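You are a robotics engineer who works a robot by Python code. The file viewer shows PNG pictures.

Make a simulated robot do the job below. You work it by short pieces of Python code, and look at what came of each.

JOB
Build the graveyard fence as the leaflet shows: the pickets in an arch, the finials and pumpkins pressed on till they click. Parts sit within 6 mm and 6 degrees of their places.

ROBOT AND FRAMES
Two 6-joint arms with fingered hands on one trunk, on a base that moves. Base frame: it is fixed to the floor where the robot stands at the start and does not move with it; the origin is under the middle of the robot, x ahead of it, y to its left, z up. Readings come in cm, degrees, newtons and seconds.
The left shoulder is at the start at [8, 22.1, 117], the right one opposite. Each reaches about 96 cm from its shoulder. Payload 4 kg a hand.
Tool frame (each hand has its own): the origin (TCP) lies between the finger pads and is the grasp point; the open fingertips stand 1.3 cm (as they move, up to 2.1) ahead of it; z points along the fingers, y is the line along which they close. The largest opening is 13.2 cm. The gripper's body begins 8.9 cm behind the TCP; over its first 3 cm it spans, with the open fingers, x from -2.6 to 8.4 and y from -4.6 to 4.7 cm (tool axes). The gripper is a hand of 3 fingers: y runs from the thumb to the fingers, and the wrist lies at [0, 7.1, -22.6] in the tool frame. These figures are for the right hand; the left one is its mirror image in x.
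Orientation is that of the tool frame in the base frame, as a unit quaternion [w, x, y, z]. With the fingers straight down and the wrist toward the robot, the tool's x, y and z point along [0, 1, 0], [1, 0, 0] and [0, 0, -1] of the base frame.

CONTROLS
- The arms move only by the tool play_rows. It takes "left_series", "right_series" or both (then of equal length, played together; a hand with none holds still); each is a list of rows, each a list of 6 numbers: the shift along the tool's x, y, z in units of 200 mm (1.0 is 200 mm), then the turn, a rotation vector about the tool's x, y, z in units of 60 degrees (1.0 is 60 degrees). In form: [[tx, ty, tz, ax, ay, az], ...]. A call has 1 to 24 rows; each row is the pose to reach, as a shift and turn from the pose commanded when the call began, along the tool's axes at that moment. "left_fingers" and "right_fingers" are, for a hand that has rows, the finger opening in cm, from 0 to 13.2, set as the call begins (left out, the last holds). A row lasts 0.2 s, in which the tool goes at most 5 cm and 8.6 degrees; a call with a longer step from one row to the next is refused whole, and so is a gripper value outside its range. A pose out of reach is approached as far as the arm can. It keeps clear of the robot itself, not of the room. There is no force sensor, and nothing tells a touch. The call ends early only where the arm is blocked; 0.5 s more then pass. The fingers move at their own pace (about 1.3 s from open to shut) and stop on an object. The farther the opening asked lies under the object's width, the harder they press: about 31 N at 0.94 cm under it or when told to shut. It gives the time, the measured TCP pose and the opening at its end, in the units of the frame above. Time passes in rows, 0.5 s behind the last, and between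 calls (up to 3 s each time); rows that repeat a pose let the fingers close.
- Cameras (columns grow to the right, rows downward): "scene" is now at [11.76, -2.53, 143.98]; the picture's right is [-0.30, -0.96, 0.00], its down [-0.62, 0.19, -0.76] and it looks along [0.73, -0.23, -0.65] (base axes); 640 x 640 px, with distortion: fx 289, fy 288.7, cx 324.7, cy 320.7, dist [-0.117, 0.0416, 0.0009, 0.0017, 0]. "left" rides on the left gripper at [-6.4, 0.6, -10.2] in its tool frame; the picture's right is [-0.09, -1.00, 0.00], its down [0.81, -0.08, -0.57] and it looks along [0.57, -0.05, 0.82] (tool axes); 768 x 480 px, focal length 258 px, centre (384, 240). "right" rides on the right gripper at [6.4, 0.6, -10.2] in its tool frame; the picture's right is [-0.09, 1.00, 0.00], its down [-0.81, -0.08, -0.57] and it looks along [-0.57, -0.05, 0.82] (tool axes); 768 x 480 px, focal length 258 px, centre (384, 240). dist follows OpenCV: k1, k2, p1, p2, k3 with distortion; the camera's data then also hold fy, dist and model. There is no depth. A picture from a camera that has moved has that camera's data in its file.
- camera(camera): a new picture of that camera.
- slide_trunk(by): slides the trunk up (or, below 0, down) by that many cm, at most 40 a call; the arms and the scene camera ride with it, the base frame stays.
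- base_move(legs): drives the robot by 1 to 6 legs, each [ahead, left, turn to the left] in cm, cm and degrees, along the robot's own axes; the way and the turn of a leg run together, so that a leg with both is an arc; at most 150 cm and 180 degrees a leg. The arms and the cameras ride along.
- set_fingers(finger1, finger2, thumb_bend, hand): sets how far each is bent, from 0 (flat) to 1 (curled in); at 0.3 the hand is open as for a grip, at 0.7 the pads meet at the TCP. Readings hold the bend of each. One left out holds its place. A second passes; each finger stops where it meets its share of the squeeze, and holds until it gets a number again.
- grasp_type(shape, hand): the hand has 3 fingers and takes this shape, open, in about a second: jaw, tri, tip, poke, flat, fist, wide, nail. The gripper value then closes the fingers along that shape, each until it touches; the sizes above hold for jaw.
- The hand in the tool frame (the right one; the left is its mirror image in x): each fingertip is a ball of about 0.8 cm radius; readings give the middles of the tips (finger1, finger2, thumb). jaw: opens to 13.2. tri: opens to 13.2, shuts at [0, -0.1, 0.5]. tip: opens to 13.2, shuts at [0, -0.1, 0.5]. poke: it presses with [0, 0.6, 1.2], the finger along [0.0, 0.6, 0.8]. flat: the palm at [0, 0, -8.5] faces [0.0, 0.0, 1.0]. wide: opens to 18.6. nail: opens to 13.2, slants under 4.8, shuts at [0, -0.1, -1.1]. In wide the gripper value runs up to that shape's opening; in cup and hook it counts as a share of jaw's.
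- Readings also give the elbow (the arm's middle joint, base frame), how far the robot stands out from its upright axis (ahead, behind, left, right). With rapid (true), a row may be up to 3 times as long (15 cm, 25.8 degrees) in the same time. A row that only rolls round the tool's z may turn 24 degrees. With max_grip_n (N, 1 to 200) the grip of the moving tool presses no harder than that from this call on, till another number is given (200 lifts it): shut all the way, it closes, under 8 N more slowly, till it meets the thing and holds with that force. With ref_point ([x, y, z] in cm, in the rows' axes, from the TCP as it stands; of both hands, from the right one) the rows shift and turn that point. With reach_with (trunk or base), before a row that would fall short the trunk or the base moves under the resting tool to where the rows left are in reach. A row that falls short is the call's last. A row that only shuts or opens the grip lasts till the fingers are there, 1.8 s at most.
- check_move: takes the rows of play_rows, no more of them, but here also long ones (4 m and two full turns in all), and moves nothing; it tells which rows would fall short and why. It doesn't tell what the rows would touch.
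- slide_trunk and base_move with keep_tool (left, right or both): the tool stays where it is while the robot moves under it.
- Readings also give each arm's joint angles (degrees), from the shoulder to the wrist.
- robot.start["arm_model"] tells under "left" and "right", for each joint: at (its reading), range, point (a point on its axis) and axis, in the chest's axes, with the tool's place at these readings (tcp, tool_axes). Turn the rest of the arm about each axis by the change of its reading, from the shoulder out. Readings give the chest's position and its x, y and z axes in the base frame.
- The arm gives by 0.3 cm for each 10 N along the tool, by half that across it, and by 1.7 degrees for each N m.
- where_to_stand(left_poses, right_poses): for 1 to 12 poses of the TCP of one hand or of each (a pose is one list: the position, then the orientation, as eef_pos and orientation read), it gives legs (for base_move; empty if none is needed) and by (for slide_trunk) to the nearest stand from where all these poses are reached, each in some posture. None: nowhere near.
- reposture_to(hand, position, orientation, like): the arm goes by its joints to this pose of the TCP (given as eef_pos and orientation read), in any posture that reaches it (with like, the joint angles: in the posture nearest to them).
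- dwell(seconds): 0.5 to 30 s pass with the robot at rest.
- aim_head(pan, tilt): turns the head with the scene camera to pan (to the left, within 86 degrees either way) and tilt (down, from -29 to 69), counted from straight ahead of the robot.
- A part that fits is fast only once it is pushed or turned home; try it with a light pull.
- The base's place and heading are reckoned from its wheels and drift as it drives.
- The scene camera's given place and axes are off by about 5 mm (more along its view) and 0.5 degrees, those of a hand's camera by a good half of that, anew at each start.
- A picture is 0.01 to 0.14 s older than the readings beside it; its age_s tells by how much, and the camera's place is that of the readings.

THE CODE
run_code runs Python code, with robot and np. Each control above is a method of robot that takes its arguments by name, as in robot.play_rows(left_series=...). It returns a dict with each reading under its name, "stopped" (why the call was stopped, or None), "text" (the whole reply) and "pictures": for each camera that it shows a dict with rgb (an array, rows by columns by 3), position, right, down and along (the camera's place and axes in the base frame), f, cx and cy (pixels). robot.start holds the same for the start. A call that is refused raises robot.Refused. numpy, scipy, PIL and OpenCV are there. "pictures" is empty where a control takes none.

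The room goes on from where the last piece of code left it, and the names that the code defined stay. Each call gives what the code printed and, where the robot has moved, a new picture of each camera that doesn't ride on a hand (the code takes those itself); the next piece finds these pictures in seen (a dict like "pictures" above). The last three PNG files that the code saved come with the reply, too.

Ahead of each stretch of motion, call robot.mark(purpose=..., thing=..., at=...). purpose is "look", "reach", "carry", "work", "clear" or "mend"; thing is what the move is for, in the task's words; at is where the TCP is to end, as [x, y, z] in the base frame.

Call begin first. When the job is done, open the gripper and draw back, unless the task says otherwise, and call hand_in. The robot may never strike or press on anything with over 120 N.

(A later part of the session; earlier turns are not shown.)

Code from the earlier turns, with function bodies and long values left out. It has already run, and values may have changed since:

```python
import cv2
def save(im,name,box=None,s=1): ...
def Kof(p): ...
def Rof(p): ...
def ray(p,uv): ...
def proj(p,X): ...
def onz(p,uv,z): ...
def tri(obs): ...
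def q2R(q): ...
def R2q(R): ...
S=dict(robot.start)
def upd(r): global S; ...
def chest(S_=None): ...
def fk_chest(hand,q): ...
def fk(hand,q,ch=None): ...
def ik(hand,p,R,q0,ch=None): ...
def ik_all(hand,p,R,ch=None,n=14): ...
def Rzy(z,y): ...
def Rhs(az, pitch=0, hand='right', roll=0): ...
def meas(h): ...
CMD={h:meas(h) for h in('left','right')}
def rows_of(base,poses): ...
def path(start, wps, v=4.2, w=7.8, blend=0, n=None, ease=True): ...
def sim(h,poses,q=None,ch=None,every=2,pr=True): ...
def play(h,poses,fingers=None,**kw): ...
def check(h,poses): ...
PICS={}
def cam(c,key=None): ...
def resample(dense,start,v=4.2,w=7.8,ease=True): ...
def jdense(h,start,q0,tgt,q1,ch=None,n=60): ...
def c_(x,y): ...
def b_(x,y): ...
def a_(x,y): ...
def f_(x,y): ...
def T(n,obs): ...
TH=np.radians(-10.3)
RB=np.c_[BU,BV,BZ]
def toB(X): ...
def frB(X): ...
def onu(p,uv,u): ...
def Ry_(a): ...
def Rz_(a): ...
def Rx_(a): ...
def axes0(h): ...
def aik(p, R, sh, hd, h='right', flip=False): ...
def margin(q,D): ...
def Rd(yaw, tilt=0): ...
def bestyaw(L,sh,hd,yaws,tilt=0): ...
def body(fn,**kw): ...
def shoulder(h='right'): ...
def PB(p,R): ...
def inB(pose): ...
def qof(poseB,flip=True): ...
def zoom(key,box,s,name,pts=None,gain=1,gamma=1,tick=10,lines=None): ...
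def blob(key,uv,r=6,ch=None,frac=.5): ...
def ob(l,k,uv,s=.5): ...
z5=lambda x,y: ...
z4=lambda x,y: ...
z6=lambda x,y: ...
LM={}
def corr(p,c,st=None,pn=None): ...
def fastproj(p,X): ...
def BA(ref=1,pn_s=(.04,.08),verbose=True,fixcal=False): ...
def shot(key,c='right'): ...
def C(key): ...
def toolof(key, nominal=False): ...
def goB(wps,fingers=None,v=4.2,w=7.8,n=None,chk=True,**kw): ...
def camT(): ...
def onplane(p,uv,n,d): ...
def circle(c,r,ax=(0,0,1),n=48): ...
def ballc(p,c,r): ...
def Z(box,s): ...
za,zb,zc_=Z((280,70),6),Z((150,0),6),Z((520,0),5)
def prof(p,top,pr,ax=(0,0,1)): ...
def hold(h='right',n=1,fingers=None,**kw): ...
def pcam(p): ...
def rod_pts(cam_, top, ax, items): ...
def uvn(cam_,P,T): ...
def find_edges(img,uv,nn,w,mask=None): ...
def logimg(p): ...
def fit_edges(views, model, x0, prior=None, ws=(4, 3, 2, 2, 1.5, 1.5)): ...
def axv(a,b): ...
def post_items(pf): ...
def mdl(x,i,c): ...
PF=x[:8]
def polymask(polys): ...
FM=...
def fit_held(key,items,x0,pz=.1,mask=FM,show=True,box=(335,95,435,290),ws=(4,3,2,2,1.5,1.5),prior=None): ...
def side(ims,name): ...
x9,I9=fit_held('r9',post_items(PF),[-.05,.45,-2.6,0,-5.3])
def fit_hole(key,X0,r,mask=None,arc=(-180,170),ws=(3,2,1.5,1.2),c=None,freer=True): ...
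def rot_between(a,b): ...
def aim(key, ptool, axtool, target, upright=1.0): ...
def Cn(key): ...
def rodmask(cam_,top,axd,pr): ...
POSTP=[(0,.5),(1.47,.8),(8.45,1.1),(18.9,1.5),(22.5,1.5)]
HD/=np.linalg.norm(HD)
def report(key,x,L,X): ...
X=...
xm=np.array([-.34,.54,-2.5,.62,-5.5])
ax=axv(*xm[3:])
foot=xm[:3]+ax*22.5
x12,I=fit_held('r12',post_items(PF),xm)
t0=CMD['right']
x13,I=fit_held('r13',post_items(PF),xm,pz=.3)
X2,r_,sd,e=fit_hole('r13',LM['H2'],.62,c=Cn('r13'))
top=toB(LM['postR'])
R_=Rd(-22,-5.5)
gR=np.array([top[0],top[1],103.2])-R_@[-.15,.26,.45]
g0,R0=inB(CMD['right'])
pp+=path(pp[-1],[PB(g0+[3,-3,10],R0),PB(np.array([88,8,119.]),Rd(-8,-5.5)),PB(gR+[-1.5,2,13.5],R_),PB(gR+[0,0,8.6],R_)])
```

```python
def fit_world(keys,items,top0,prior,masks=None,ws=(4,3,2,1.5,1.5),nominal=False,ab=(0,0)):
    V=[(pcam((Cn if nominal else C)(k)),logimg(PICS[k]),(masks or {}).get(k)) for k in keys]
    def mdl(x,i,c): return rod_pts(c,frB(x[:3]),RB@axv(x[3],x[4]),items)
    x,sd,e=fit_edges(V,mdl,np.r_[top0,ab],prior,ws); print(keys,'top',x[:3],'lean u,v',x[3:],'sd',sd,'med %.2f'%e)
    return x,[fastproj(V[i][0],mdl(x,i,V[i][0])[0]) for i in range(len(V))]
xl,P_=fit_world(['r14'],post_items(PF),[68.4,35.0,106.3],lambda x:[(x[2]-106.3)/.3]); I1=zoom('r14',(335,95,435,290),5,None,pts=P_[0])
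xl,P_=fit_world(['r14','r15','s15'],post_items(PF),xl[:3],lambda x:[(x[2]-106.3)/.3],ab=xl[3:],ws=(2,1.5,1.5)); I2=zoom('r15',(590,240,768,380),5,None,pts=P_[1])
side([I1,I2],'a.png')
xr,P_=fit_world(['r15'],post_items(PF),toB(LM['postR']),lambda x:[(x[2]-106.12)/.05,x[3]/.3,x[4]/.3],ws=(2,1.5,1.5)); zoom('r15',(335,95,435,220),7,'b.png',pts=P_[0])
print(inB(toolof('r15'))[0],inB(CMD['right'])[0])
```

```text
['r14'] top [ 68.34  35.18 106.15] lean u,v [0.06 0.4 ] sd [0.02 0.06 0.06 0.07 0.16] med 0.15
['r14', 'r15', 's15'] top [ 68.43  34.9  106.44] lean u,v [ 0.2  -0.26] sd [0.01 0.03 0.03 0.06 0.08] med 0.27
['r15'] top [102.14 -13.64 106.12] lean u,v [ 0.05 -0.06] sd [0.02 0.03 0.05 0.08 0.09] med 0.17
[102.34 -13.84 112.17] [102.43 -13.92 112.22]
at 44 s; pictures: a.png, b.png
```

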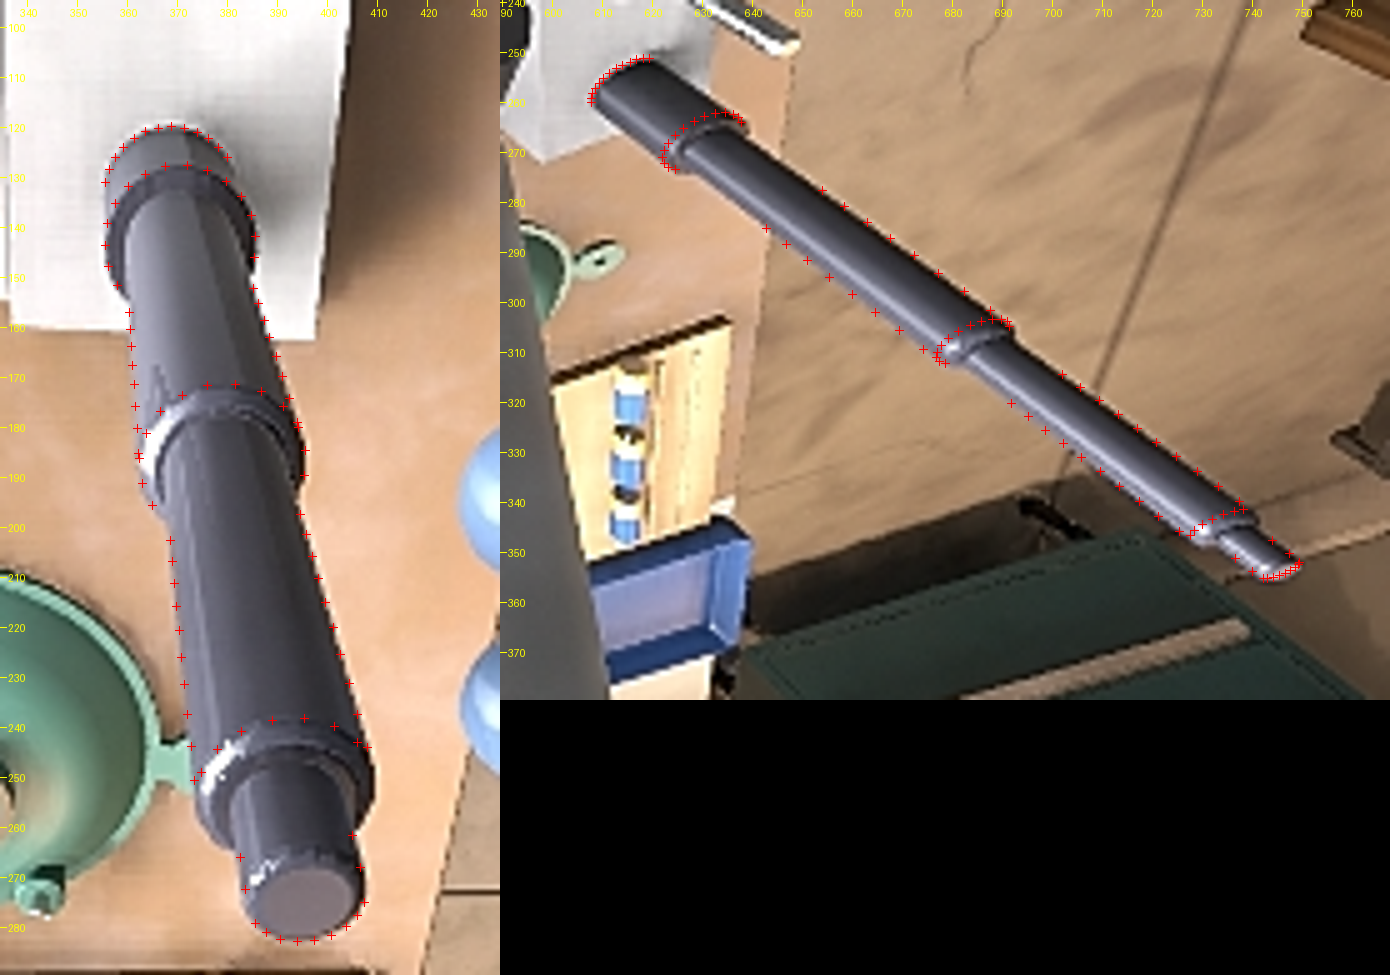

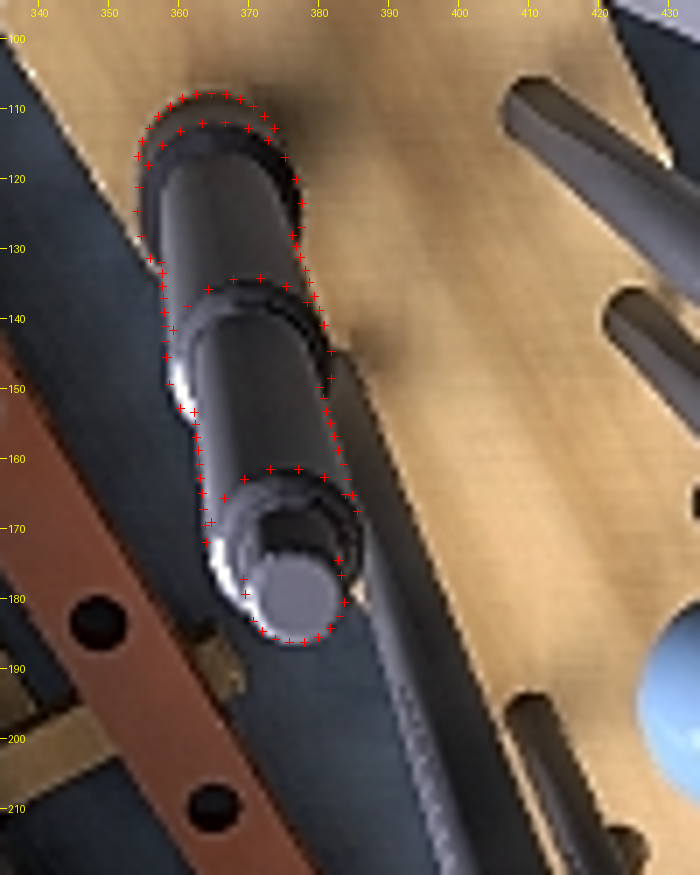

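```python
H9=toB(LM['H9'])
goB([(gR+[-.03,0,0],R_)],v=3,n=4)
hold(fingers=0)
shot('r16'); print(S['right_fingertips'])
x16,I=fit_held('r16',post_items(PF),[-.2,.5,-2.5,0,-5.5]); side([I],'a.png')
def margins(pp): return [round(float(margin(*[qof(inB(x))[k] for k in(0,3)])),0) for x in pp]
g0,R0=inB(CMD['right'])
pp=[PB(g0+[0,0,z],R0) for z in(1,2.8,5.5)]
Re=Rd(-20,-5.5)
pp+=path(pp[-1],[PB(g0+[0,0,20],R0),PB(g0+[-1,.7,28],Rd(-22,-3)),PB(np.array([91,-7,132.5]),Rd(-15,2)),PB(np.array([82,-3,123.]),Rd(-10,2)),PB(np.array([73,-6,114.]),Rd(-15,-2)),PB(np.array([H9[0],H9[1],109.])-Re@[-.25,.26,.45],Re)],v=4.2)
print(len(pp),margins(pp))
for x in pp:
    p,R=inB(x); print(p,'foot',p+R@(x16[:3]+axv(*x16[3:])*26),qof((p,R))[0][4:])
```

```text
rows 4 min margin 19.9
right t 45.4 at [ 98.23 -32.13 103.57] dev [-0.03 -0.13 -0.05] rot dev [0.06 0.14 0.15] open 4.54 chest z 156.92
right t 47.4 at [ 98.21 -32.17 103.52] dev [-0.05 -0.17 -0.1 ] rot dev [0.06 0.14 0.15] open 0.77 chest z 156.92
[[1.2, 0.97, 0.44], [-1.23, 1.09, 0.4], [-0.03, -0.89, 0.24]]
r16 top in tool [-0.37  0.67 -2.52] tilt x,y [ 0.56 -5.75] sd [0.06 0.01 0.06 0.15 0.07] med 0.18
21 [23.0, 22.0, 21.0, 20.0, 18.0, 17.0, 15.0, 14.0, 13.0, 11.0, 7.0, 5.0, 4.0, 6.0, 10.0, 12.0, 14.0, 14.0, 13.0, 12.0, 12.0]
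[102.4  -13.92 104.62] foot [102.15 -13.69  81.2 ] [ -17.04  -67.85 -149.3 ]
[102.4  -13.92 106.42] foot [102.15 -13.69  83.  ] [ -16.73  -70.6  -150.19]
[102.4  -13.92 109.12] foot [102.15 -13.69  85.7 ] [ -16.36  -74.58 -151.43]
[102.4  -13.92 111.17] foot [102.15 -13.69  87.75] [ -16.15  -77.49 -152.3 ]
[102.4  -13.92 115.25] foot [102.15 -13.69  91.83] [ -15.87  -83.07 -153.92]
[102.4  -13.92 119.32] foot [102.15 -13.69  95.9 ] [ -15.76  -88.33 -155.42]
[102.4  -13.92 123.37] foot [102.15 -13.69  99.95] [ -15.78  -93.29 -156.82]
[102.14 -13.73 128.2 ] foot [102.34 -13.69 104.78] [ -16.66  -98.5  -158.33]
[101.44 -13.25 131.58] foot [102.12 -13.4  108.17] [ -17.87 -102.3  -159.34]
[ 99.17 -11.79 132.09] foot [100.5  -12.12 108.7 ] [ -18.55 -104.25 -160.76]
[ 95.03  -9.27 132.39] foot [ 97.02  -9.74 109.06] [ -20.58 -107.77 -161.76]
[ 91.11  -7.06 132.5 ] foot [ 93.77  -7.65 109.23] [ -22.87 -110.35 -162.65]
[ 88.23  -5.36 131.16] foot [ 90.93  -5.89 107.9 ] [ -24.12 -111.06 -162.02]
[ 85.59  -3.75 127.91] foot [ 88.3   -4.22 104.64] [ -24.85 -108.59 -159.71]
[ 83.03  -2.94 124.24] foot [ 85.75  -3.34 100.98] [ -24.93 -104.82 -157.22]
[ 80.37  -3.35 121.29] foot [82.8  -3.69 97.99] [ -25.13 -102.58 -154.67]
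[ 77.51  -4.2  118.42] foot [79.43 -4.49 95.08] [ -25.56 -100.74 -151.32]
[ 74.65  -5.27 115.62] foot [76.07 -5.5  92.24] [ -25.72  -98.37 -147.87]
[ 72.02  -6.6  113.01] foot [72.85 -6.71 89.6 ] [ -25.52  -95.87 -144.45]
[ 69.75  -9.   110.58] foot [69.85 -8.9  87.16] [ -24.07  -92.79 -142.6 ]
[ 68.69 -10.42 109.42] foot [ 68.44 -10.21  86.  ] [ -23.04  -90.9  -142.39]
at 47 s; pictures: scene, a.png
```

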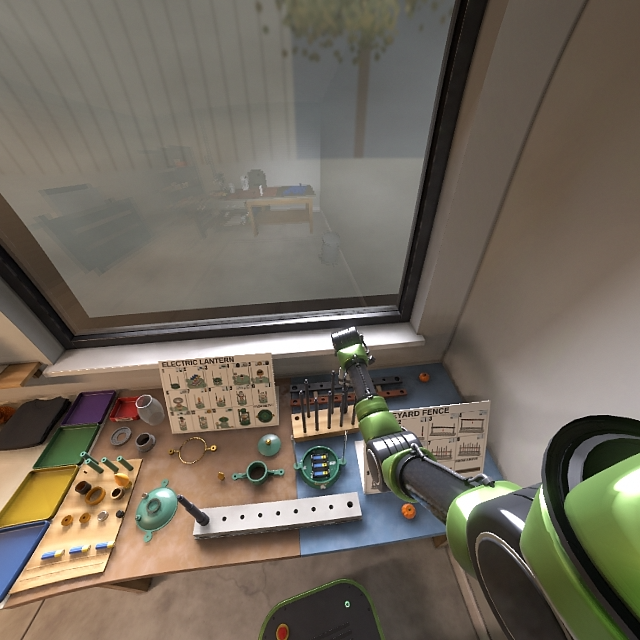

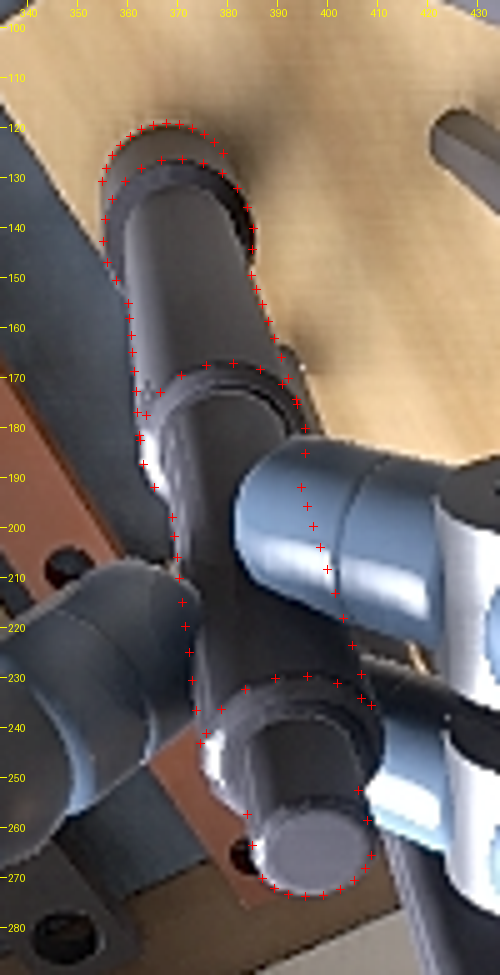

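```python
robot.mark(purpose='carry',thing='right post',at=list(frB([H9[0],H9[1],103.7])))
play('right',pp)
shot('r17'); print(S['right_fingertips'])
x17,I=fit_held('r17',post_items(PF),x16)
zoom('r17',(250,0,520,330),4,'a.png',pts=proj(Cn('r17'),np.array([LM['H%d'%i] for i in range(1,10)])),tick=20); side([I],'b.png')
```

```text
right t 52.2 at [ 65.75 -22.48 109.39] dev [ 0.03  0.05 -0.03] rot dev [-0.14  0.33  0.12] open 0.76 chest z 156.83
[[1.16, 0.87, 0.41], [-1.23, 1.09, 0.4], [-0.03, -0.89, 0.24]]
r17 top in tool [-0.44  0.81 -2.54] tilt x,y [ 1.14 -7.87] sd [0.05 0.01 0.06 0.14 0.07] med 0.16
at 52 s; pictures: scene, a.png, b.png
```

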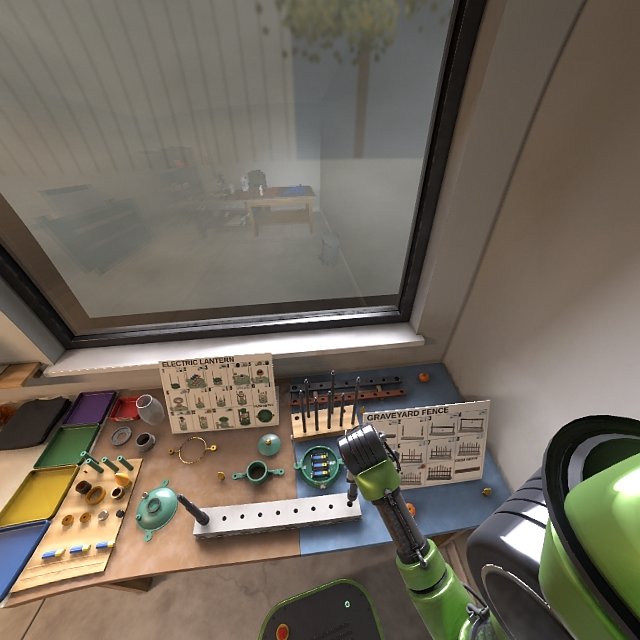

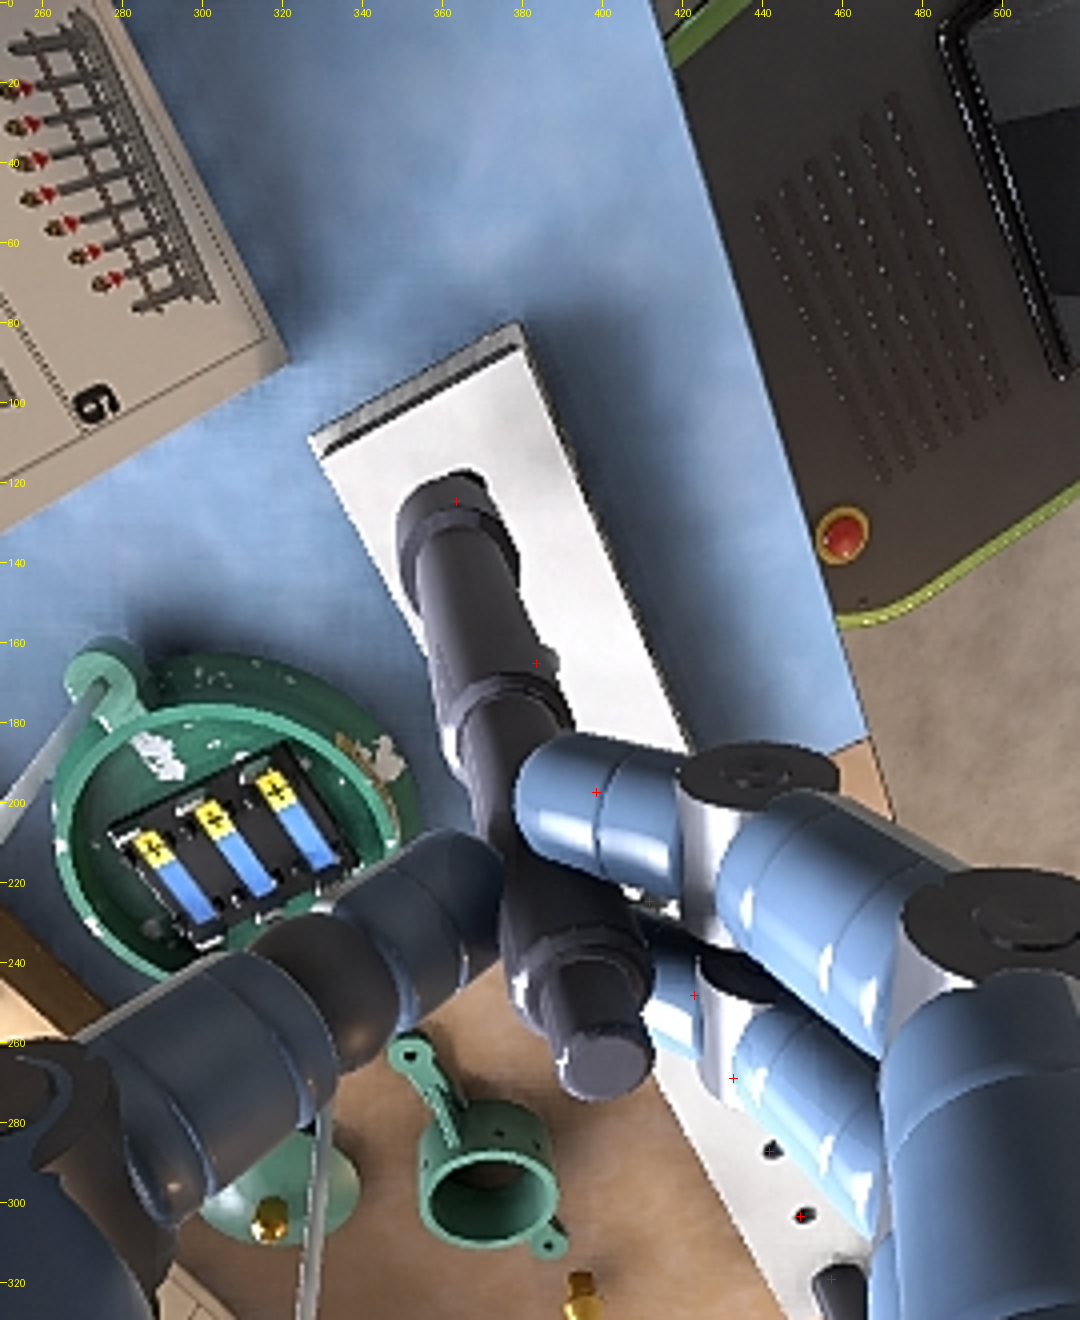

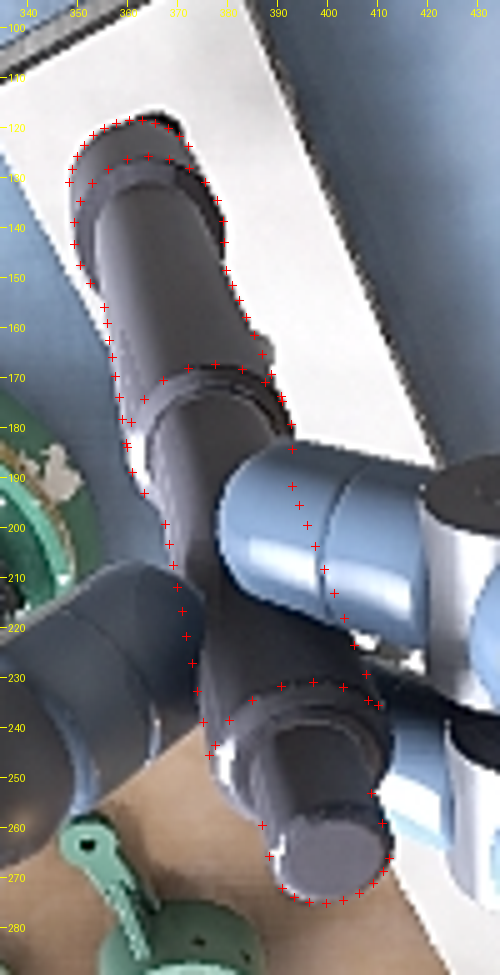

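```python
HS=np.array([22.5,16.5,11,5.5,0,-5.5,-11,-16.5,-22.5])
def base_frame(x):
    a=np.radians(x[2]); ev=RB@np.array([-np.sin(a),np.cos(a),0]); eu=RB@np.array([np.cos(a),np.sin(a),0]); return frB([x[0],x[1],x[3]]),eu,ev
def base_pts(c,x,w,l,holes=range(9),rh=.62,rp=.91,segs=((-24,24,30),),ends=(1,-1),sides=(1,-1)):
    o,eu,ev=base_frame(x); P=[];T=[]
    for a,b,n in segs:
        s=np.linspace(a,b,n)
        for sg in sides: P.append(o+sg*w*eu+np.outer(s,ev)); T.append(np.tile(ev,(n,1)))
    for sg in ends: s=np.linspace(-w+.4,w-.4,9); P.append(o+sg*l*ev+np.outer(s,eu)); T.append(np.tile(eu,(9,1)))
    for i in holes:
        t=np.linspace(0,2*np.pi,17)[:-1]; r=rp if i in(0,8) else rh
        P.append(o+HS[i]*ev+r*(np.outer(np.cos(t),eu)+np.outer(np.sin(t),ev))); T.append(np.outer(-np.sin(t),eu)+np.outer(np.cos(t),ev))
    return np.vstack(P),np.vstack(T)
for uv in[(377.5,86),(329.5,114)]: print(toB(onz(Cn('r17'),uv,83.78)))
for uv in[(409.5,145),(356,142)]: print(toB(onz(Cn('r9'),uv,83.78)))
m9=rodmask(pcam(camT()),x9[:3],axv(*x9[3:]),POSTP)
c=pcam(Cn('r9'))
x,sd,e=fit_edges([(c,logimg(PICS['r9']),m9)],lambda x,i,c:base_pts(c,x,x[4],x[5],holes=(0,1,2),segs=((9,25,20),),ends=(1,)),[68.45,12.4,0,83.78,3.5,25.6],lambda x:[(x[3]-83.78)/.01]); print(x,sd,e)
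I1=zoom('r9',(335,0,435,160),6,None,pts=fastproj(c,base_pts(c,x,x[4],x[5],holes=(0,1,2),segs=((9,25,20),),ends=(1,))[0])); BW,BL=x[4:6]
m=rodmask(pcam(camT()),x17[:3],axv(*x17[3:]),POSTP)|FM
c=pcam(Cn('r17')); f=lambda x,i,c:base_pts(c,x,BW,BL,holes=(1,2,7,8),segs=((-25,-12,20),),ends=(-1,))
xb,sd,e=fit_edges([(c,logimg(PICS['r17']),m)],f,[68.45,12.4,0,83.78],lambda x:[(x[3]-83.78)/.1,x[2]/.2],ws=(2,1.5,1.2,1.2)); print(xb,sd,e)
I2=zoom('r17',(315,70,435,200),7,None,pts=fastproj(c,f(xb,0,c)[0])); side([I1,I2],'a.png')
o,eu,ev=base_frame(xb); X=o+HS[8]*ev; report('r17',x17,25.5,X)
```

```text
[ 64.98 -13.19  83.78]
[ 71.72 -13.08  83.78]
[64.87 37.86 83.78]
[72.2  38.03 83.78]
[68.46 12.43 -0.13 83.78  3.63 25.48] [0.06 0.02 0.21 0.01 0.02 0.05] 0.22041835059114273
[68.29 12.46  0.17 83.8 ] [0.03 0.02 0.09 0.05] 0.16290331501550914
tip [ 68.84 -10.5   86.54] hole [ 68.36 -10.04  83.8 ] tip-hole [ 0.48 -0.46  2.73] lean of foot u,v deg [ 1.58 -1.9 ]
at 52 s; pictures: a.png
```

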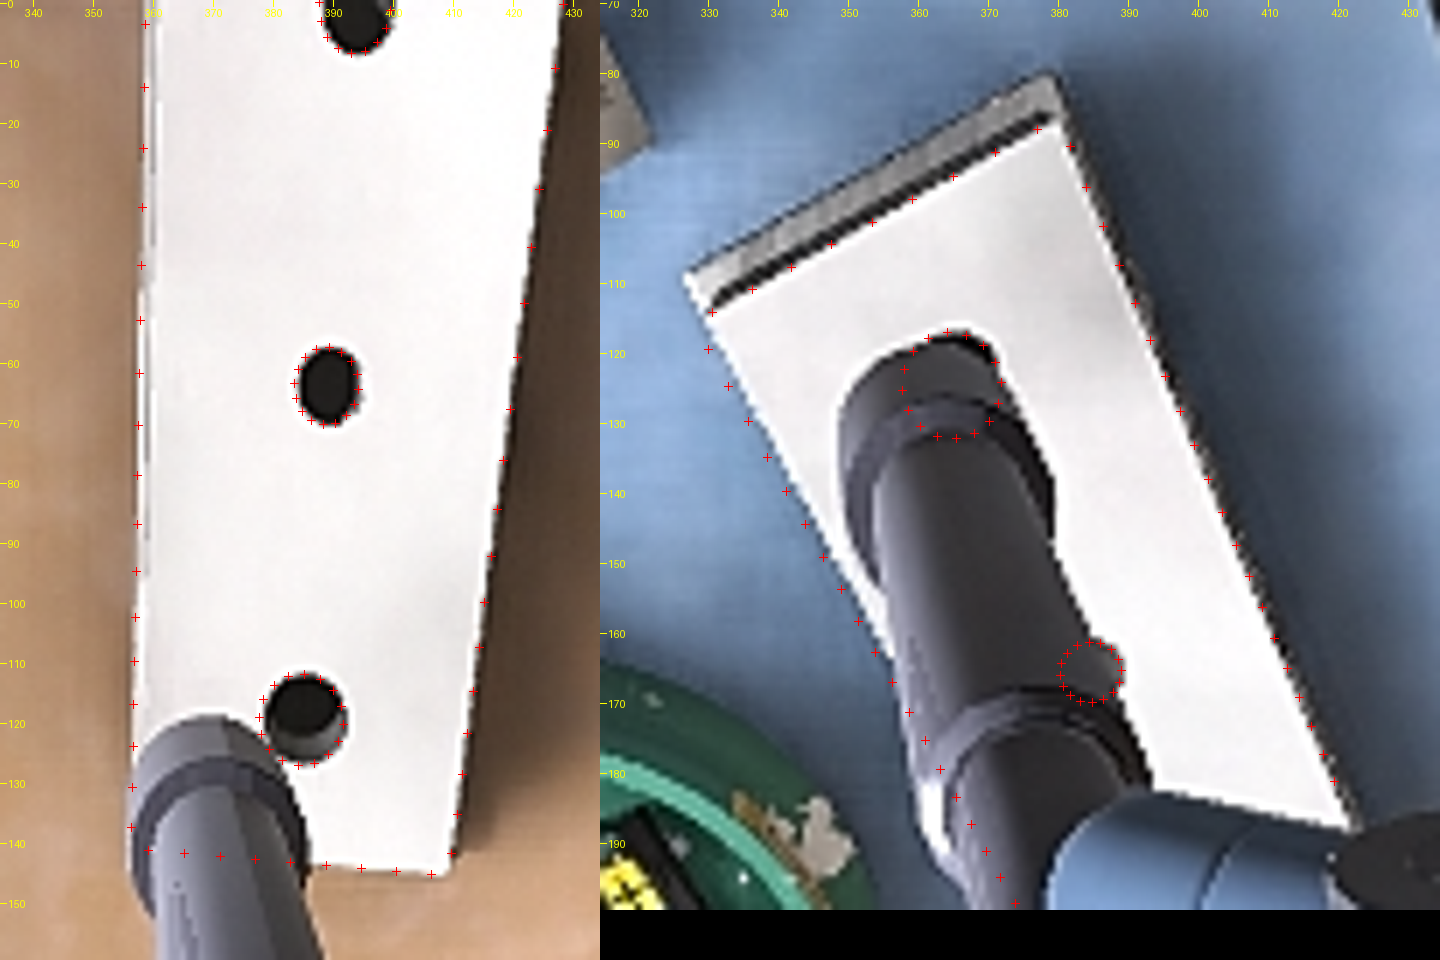

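```python
BW=3.55
xm=x17+[0,0,0,.05,-.22]; ax=axv(*xm[3:]); foot=xm[:3]+ax*22.5
t=aim('r17',foot,ax,X+[0,0,4.0])
play('right',path(CMD['right'],[t],n=2))
shot('r18'); x18,I=fit_held('r18',post_items(PF),xm)
m=rodmask(pcam(camT()),x18[:3],axv(*x18[3:]),POSTP)|FM
c=pcam(Cn('r18'))
xb,sd,e=fit_edges([(c,logimg(PICS['r18']),m)],f,xb,lambda x:[(x[3]-83.78)/.1,x[2]/.2],ws=(2,1.5,1.2,1.2)); print(xb,sd,e)
o,eu,ev=base_frame(xb); X=o+HS[8]*ev; report('r18',x18,25.5,X)
side([I,zoom('r18',(315,70,435,200),7,None,pts=fastproj(c,f(xb,0,c)[0]))],'a.png')
```

```text
right t 53.0 at [ 65.82 -22.82 107.75] dev [0.01 0.03 0.07] rot dev [ 0.02 -0.04  0.09] open 0.76 chest z 156.83
r18 top in tool [-0.45  0.81 -2.53] tilt x,y [ 1.06 -7.91] sd [0.06 0.01 0.06 0.15 0.06] med 0.15
[68.37 12.44 -0.02 83.8 ] [0.03 0.02 0.08 0.04] 0.17921605439703758
tip [ 68.58 -10.    84.85] hole [ 68.36 -10.06  83.8 ] tip-hole [0.22 0.06 1.05] lean of foot u,v deg [0.04 0.19]
at 53 s; pictures: scene, a.png
```

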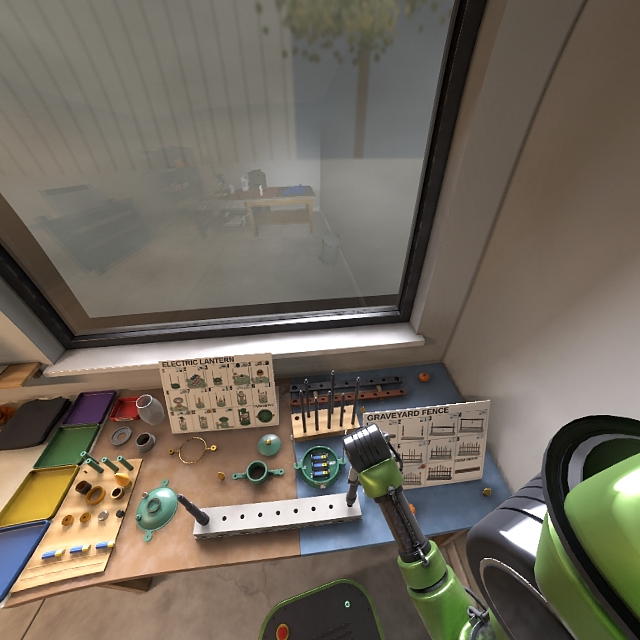

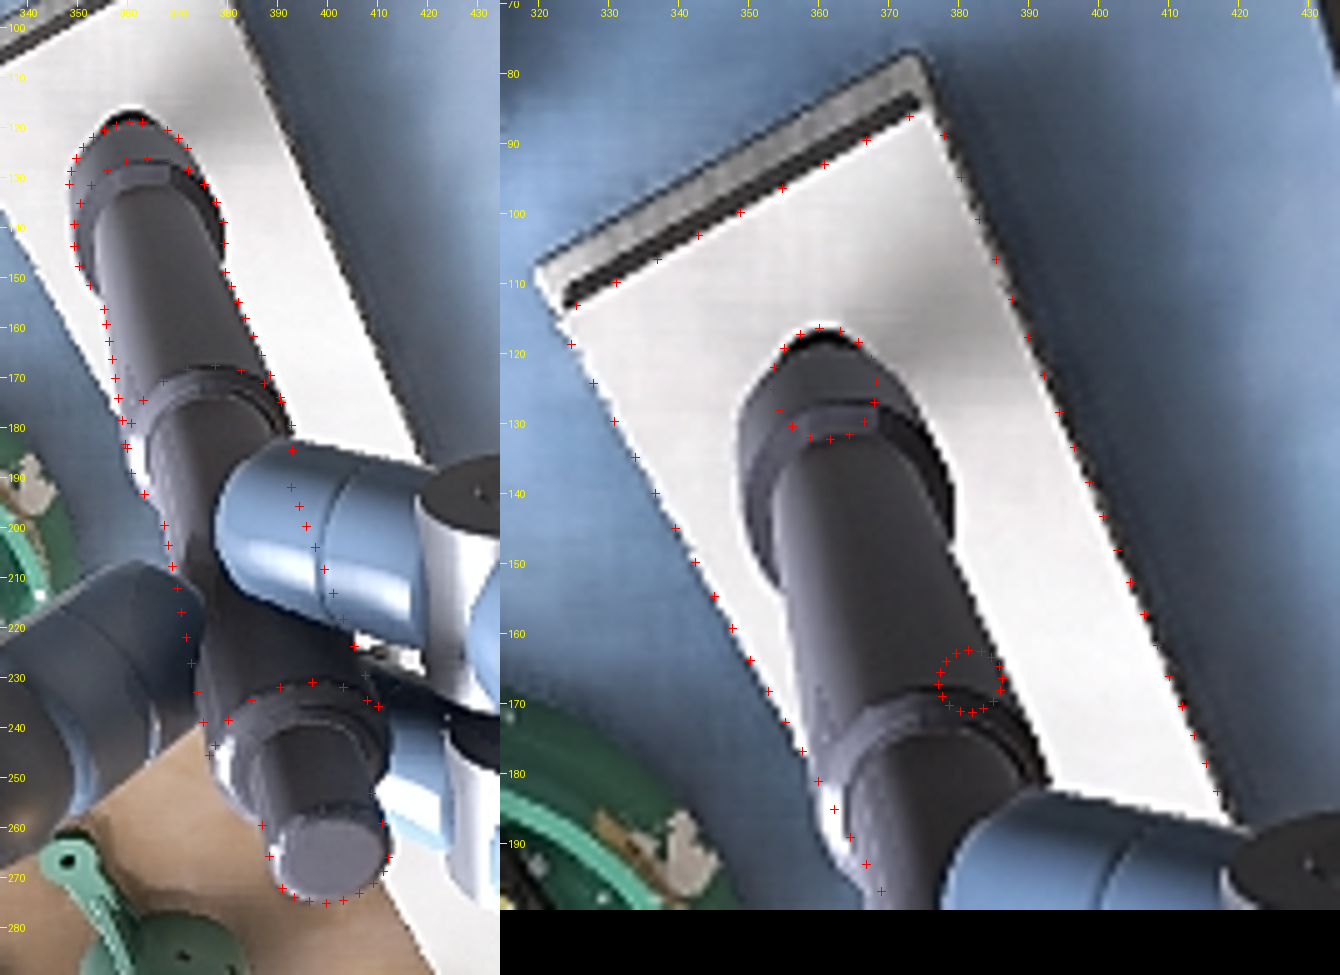

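```python
ax=axv(*x18[3:]); foot=x18[:3]+ax*22.5
t0=aim('r18',foot,ax,X+[0,0,3.7],upright=0)
play('right',[(t0[0]-[0,0,d],t0[1]) for d in(0,.3,.8,1.5,2.4,3.3,3.85)])
shot('r19'); x19,I=fit_held('r19',post_items(PF),x18,pz=.3)
m=rodmask(pcam(camT()),x19[:3],axv(*x19[3:]),POSTP)|FM
c=pcam(Cn('r19'))
xb,sd,e=fit_edges([(c,logimg(PICS['r19']),m)],f,xb,lambda x:[(x[3]-83.78)/.1,x[2]/.2],ws=(2,1.5,1.2,1.2)); print(xb,sd,e)
o,eu,ev=base_frame(xb); X=o+HS[8]*ev; report('r19',x19,22.5,X); side([I],'a.png')
```

```text
right t 54.9 at [ 65.69 -22.79 103.54] dev [0.11 0.07 0.06] rot dev [ 0.02 -0.04  0.09] open 0.76 chest z 156.84
r19 top in tool [-0.43  0.82 -2.52] tilt x,y [ 0.75 -7.75] sd [0.06 0.02 0.07 0.16 0.07] med 0.12
[68.47 12.42 -0.16 83.72] [0.04 0.02 0.1  0.04] 0.1948348392306028
tip [ 68.43 -10.03  83.54] hole [ 68.41 -10.08  83.72] tip-hole [ 0.03  0.04 -0.18] lean of foot u,v deg [0.11 0.49]
at 55 s; pictures: scene, a.png
```

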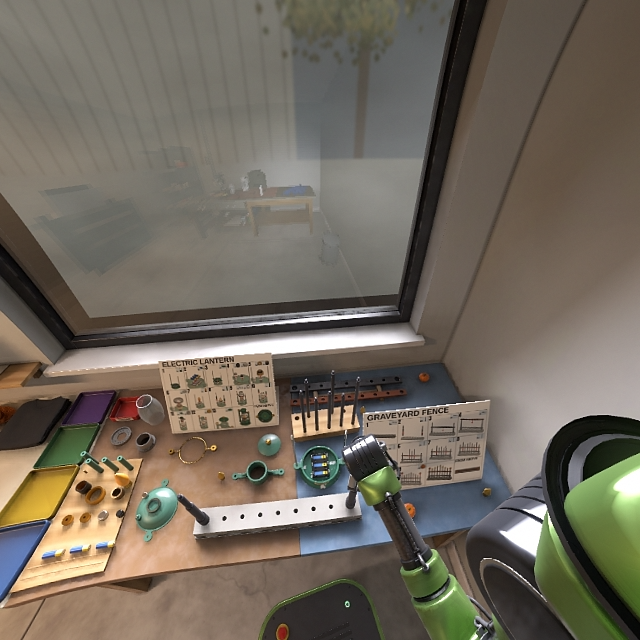

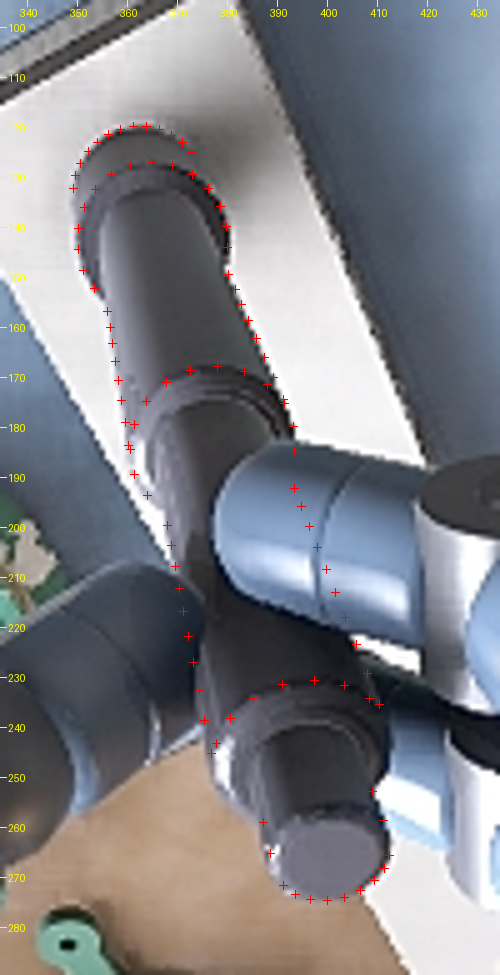

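```python
robot.mark(purpose='clear',thing='right post',at=list(CMD['right'][0]+[0,0,6]))
hold(fingers=5.2)
shot('r20'); shot('s20','scene')
def TB(n,obs):
    X,e=tri([(C(k),uv) for k,uv in obs]); print(n,toB(X),np.round(e,1).tolist()); return toB(X)
zoom('r4',(380,250,520,370),7,'a.png',tick=20); zoom('s4',(380,305,460,385),10,'b.png',gamma=.8)
for n,k,uv in [('wall1','r6',zb(765,1187)),('wall2','r6',zb(0,370)),('wall3','r5',z5(652,990)),('wall4','r5',z5(0,190)),('leafstand','r5',z5(1025,74)),('leafstand','r15',(150+610/2.2-.5,120/2.2-.5))]: print(n,toB(onz(C(k),uv,79.6)))
for n,xy in dict(darkNearEnd=(1005,1068),darkFarEnd=(902,1135),darkNearBottom=(1017,1062),redNearEnd=(1215,950),redFarEnd=(1137,1000),darkFar2=(0,20),darkNear2=(235,50),darkNearBot2=(255,50)).items(): print(n,toB(onz(C('r6'),zb(*xy),82.45)))
zoom('r15',(150,0,330,140),7,'c.png',gamma=.6)
```

```text
right t 56.2 at [ 65.61 -23.   103.56] dev [ 0.03 -0.14  0.08] rot dev [ 0.02 -0.04  0.09] open 5.17 chest z 156.83
wall1 [124.45   6.55  79.6 ]
wall2 [125.01 -16.83  79.6 ]
wall3 [124.3   6.5  79.6]
wall4 [124.6  -32.31  79.6 ]
leafstand [ 90.88 -16.17  79.6 ]
leafstand [ 90.73 -16.18  79.6 ]
darkNearEnd [114.77   6.71  82.45]
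darkFarEnd [118.36   6.78  82.45]
darkNearBottom [114.39   6.74  82.45]
redNearEnd [108.25   6.96  82.45]
redFarEnd [110.7    7.    82.45]
darkFar2 [118.   -18.97  82.45]
darkNear2 [114.57 -16.45  82.45]
darkNearBot2 [114.24 -16.26  82.45]
at 56 s; pictures: scene, a.png, b.png, c.png
```

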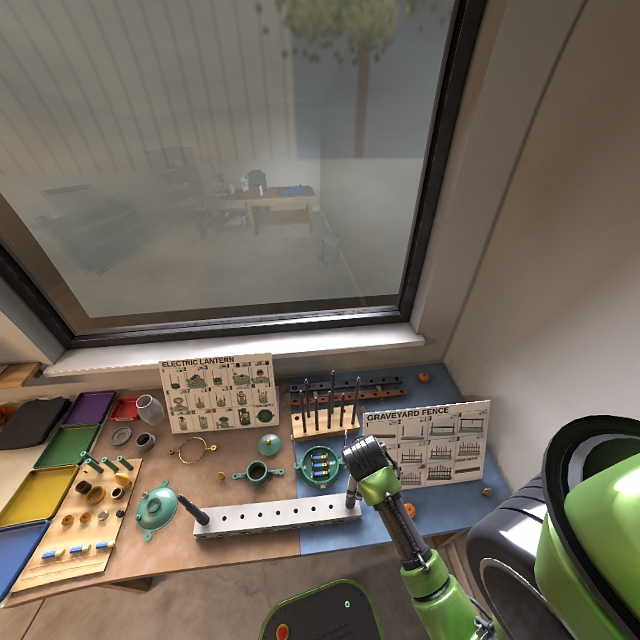

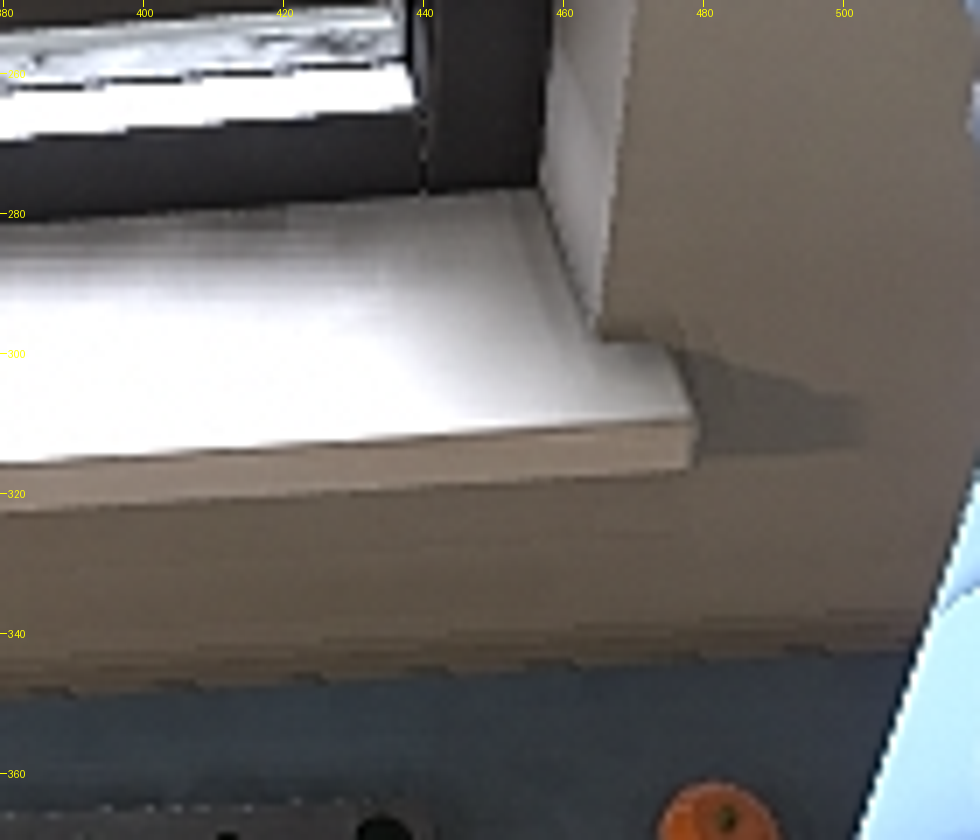

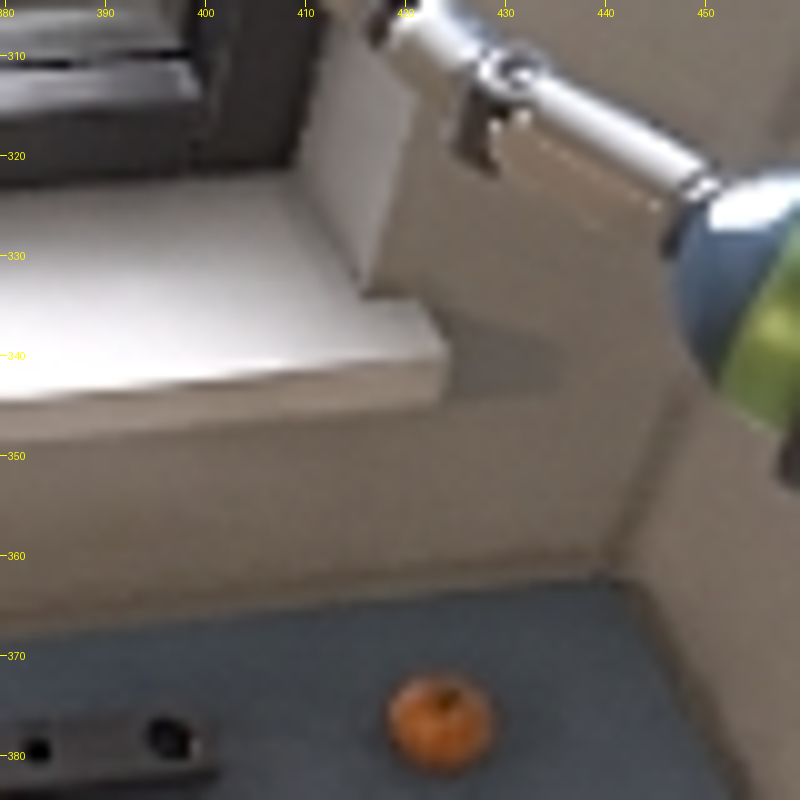

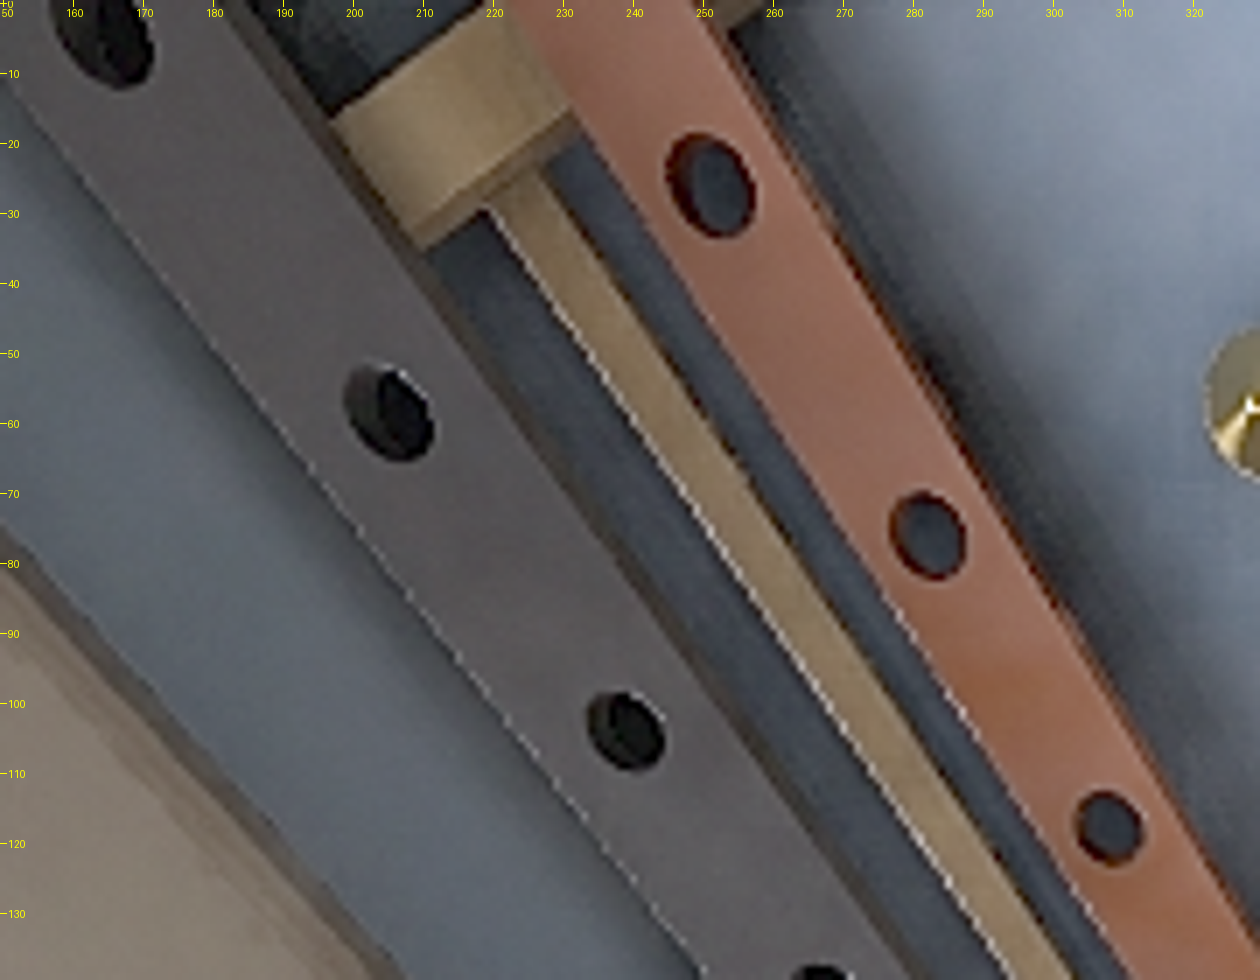

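```python
za,zb4=Z((380,250),7),Z((380,305),10); z15=Z((150,0),7)
TB('sill top corner',[('r4',za(696,418)),('s4',zb4(447,353)),('s1',c_(869,110))])
TB('sill bottom corner',[('r4',za(692,467)),('s4',zb4(441,403)),('s1',c_(867,140))])
TB('sill wall',[('r4',za(597,340)),('s4',zb4(365,297))])
TB('table back right',[('s4',zb4(630,578)),('r3',(722/1.5-.5,412/1.5-.5))])
for i,xy in zip((7,6,5),[(103,25),(390,412),(626,731)]):
    if i<7: ob('D%d'%i,'r15',z15(*xy),.3)
for i,xy in zip((7,6,5),[(711,185),(928,535),(1109,828)]): ob('E%d'%i,'r15',z15(*xy),.3)
for z in(80.5,81,81.5): print(z,'spine',toB(onz(C('r15'),z15(850,740),z)),toB(onz(C('r15'),z15(900,720),z)),toB(onz(C('r4'),z4(600,212),z)),toB(onz(C('r4'),z4(600,232),z)))
print('support',[toB(onz(C('r15'),z15(*xy),81.4)) for xy in[(330,120),(410,235)]])
def arm_caps(poseB,sh,hd,bend_open=4.5):
    q,E,W,D=aik(poseB[0],poseB[1],sh,hd,flip=True); p,R=poseB
    yaw=np.radians(hd-q[0]); n=np.array([-np.sin(yaw),np.cos(yaw),0]); a=np.radians(q[1]+q[3]); fd=np.array([np.sin(a)*np.cos(yaw),np.sin(a)*np.sin(yaw),-np.cos(a)])
    a2=np.radians(q[1]); ud=np.array([np.sin(a2)*np.cos(yaw),np.sin(a2)*np.sin(yaw),-np.cos(a2)])
    fl=R@np.array([0,-.643,.766]); ax5=np.cross(fd,fl); ax5/=np.linalg.norm(ax5)+1e-9
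    T=lambda *v: p+R@np.array(v); o=bend_open/2+.8; dip=min(6.5,3.2+.5*(o-.8)); pip=4.45+.13*(o-.8)
    caps=dict(upper=(sh,sh+ud*30,6.),elbow=(E-n*2,E+n*2,6.),fore1=(W-fd*28,W-fd*21,5.3),fore2=(W-fd*21,W-fd*6,3.9),fore3=(W-fd*8,W-fd*2,4.8),wrist=(W-ax5*2,W+ax5*2,4.6),
      flange=(W,W+fl*9,4.0),palm=(T(0,0,-13.5),T(0,0,-11.5),4.7),cam=(T(6.6,.6,-10.4),T(7.2,.6,-11.4),1.9),cambr=(T(7,.6,-11),T(3,.6,-14),1.))
    for nm,x,s in(('f1',1.2,1),('f2',-1.2,1),('th',0,-1)):
        caps[nm+'a']=(T(x,s*3.3,-9.5),T(x,s*pip,-5),1.35);caps[nm+'b']=(T(x,s*pip,-5),T(x,s*dip,-1.9),1.1);caps[nm+'c']=(T(x,s*dip,-1.9),T(x,s*o,.45),.88)
    return caps,q,D
def drawcaps(key,caps):
    c=pcam(C(key));L=[]
    for a,b,r in caps.values():
        P=np.vstack([ballc(c,frB(a),r),ballc(c,frB(b),r)]).astype(np.float32); h=cv2.convexHull(P)[:,0]; L.append(np.vstack([h,h[:1]]))
    return L
shb,hd=shoulder(); shB=toB(shb); hdB=hd-np.degrees(TH)
zoom('s9',(80,430,480,620),3.4,'a.png',lines=drawcaps('s9',arm_caps(inB(PICS['s9']['cmd']),shB,hdB,1)[0]),tick=0)
zoom('s15',(310,290,500,540),4,'b.png',lines=drawcaps('s15',arm_caps(inB(PICS['s15']['cmd']),shB,hdB)[0]),tick=0)
```

```text
sill top corner [122.35 -51.9   98.39] [[-1.0, -0.5], [0.1, 0.1], [0.5, 0.1]]
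sill bottom corner [121.99 -52.02  95.88] [[-0.6, 0.1], [-0.1, -0.2], [0.4, 0.1]]
sill wall [126.07 -49.53  98.52] [[-0.0, -0.1], [0.0, 0.1]]
table back right [122.77 -65.42  81.25] [[-0.1, 0.2], [0.1, -0.2]]
80.5 spine [112.96 -20.99  80.5 ] [111.87 -20.82  80.5 ] [112.94 -19.22  80.5 ] [112.  -19.3  80.5]
81 spine [112.81 -20.98  81.  ] [111.73 -20.81  81.  ] [112.7  -19.32  81.  ] [111.77 -19.39  81.  ]
81.5 spine [112.66 -20.97  81.5 ] [111.59 -20.79  81.5 ] [112.46 -19.42  81.5 ] [111.54 -19.49  81.5 ]
support [array([113.91, -31.96,  81.4 ]), array([113.95, -30.31,  81.4 ])]
at 56 s; pictures: a.png, b.png
```

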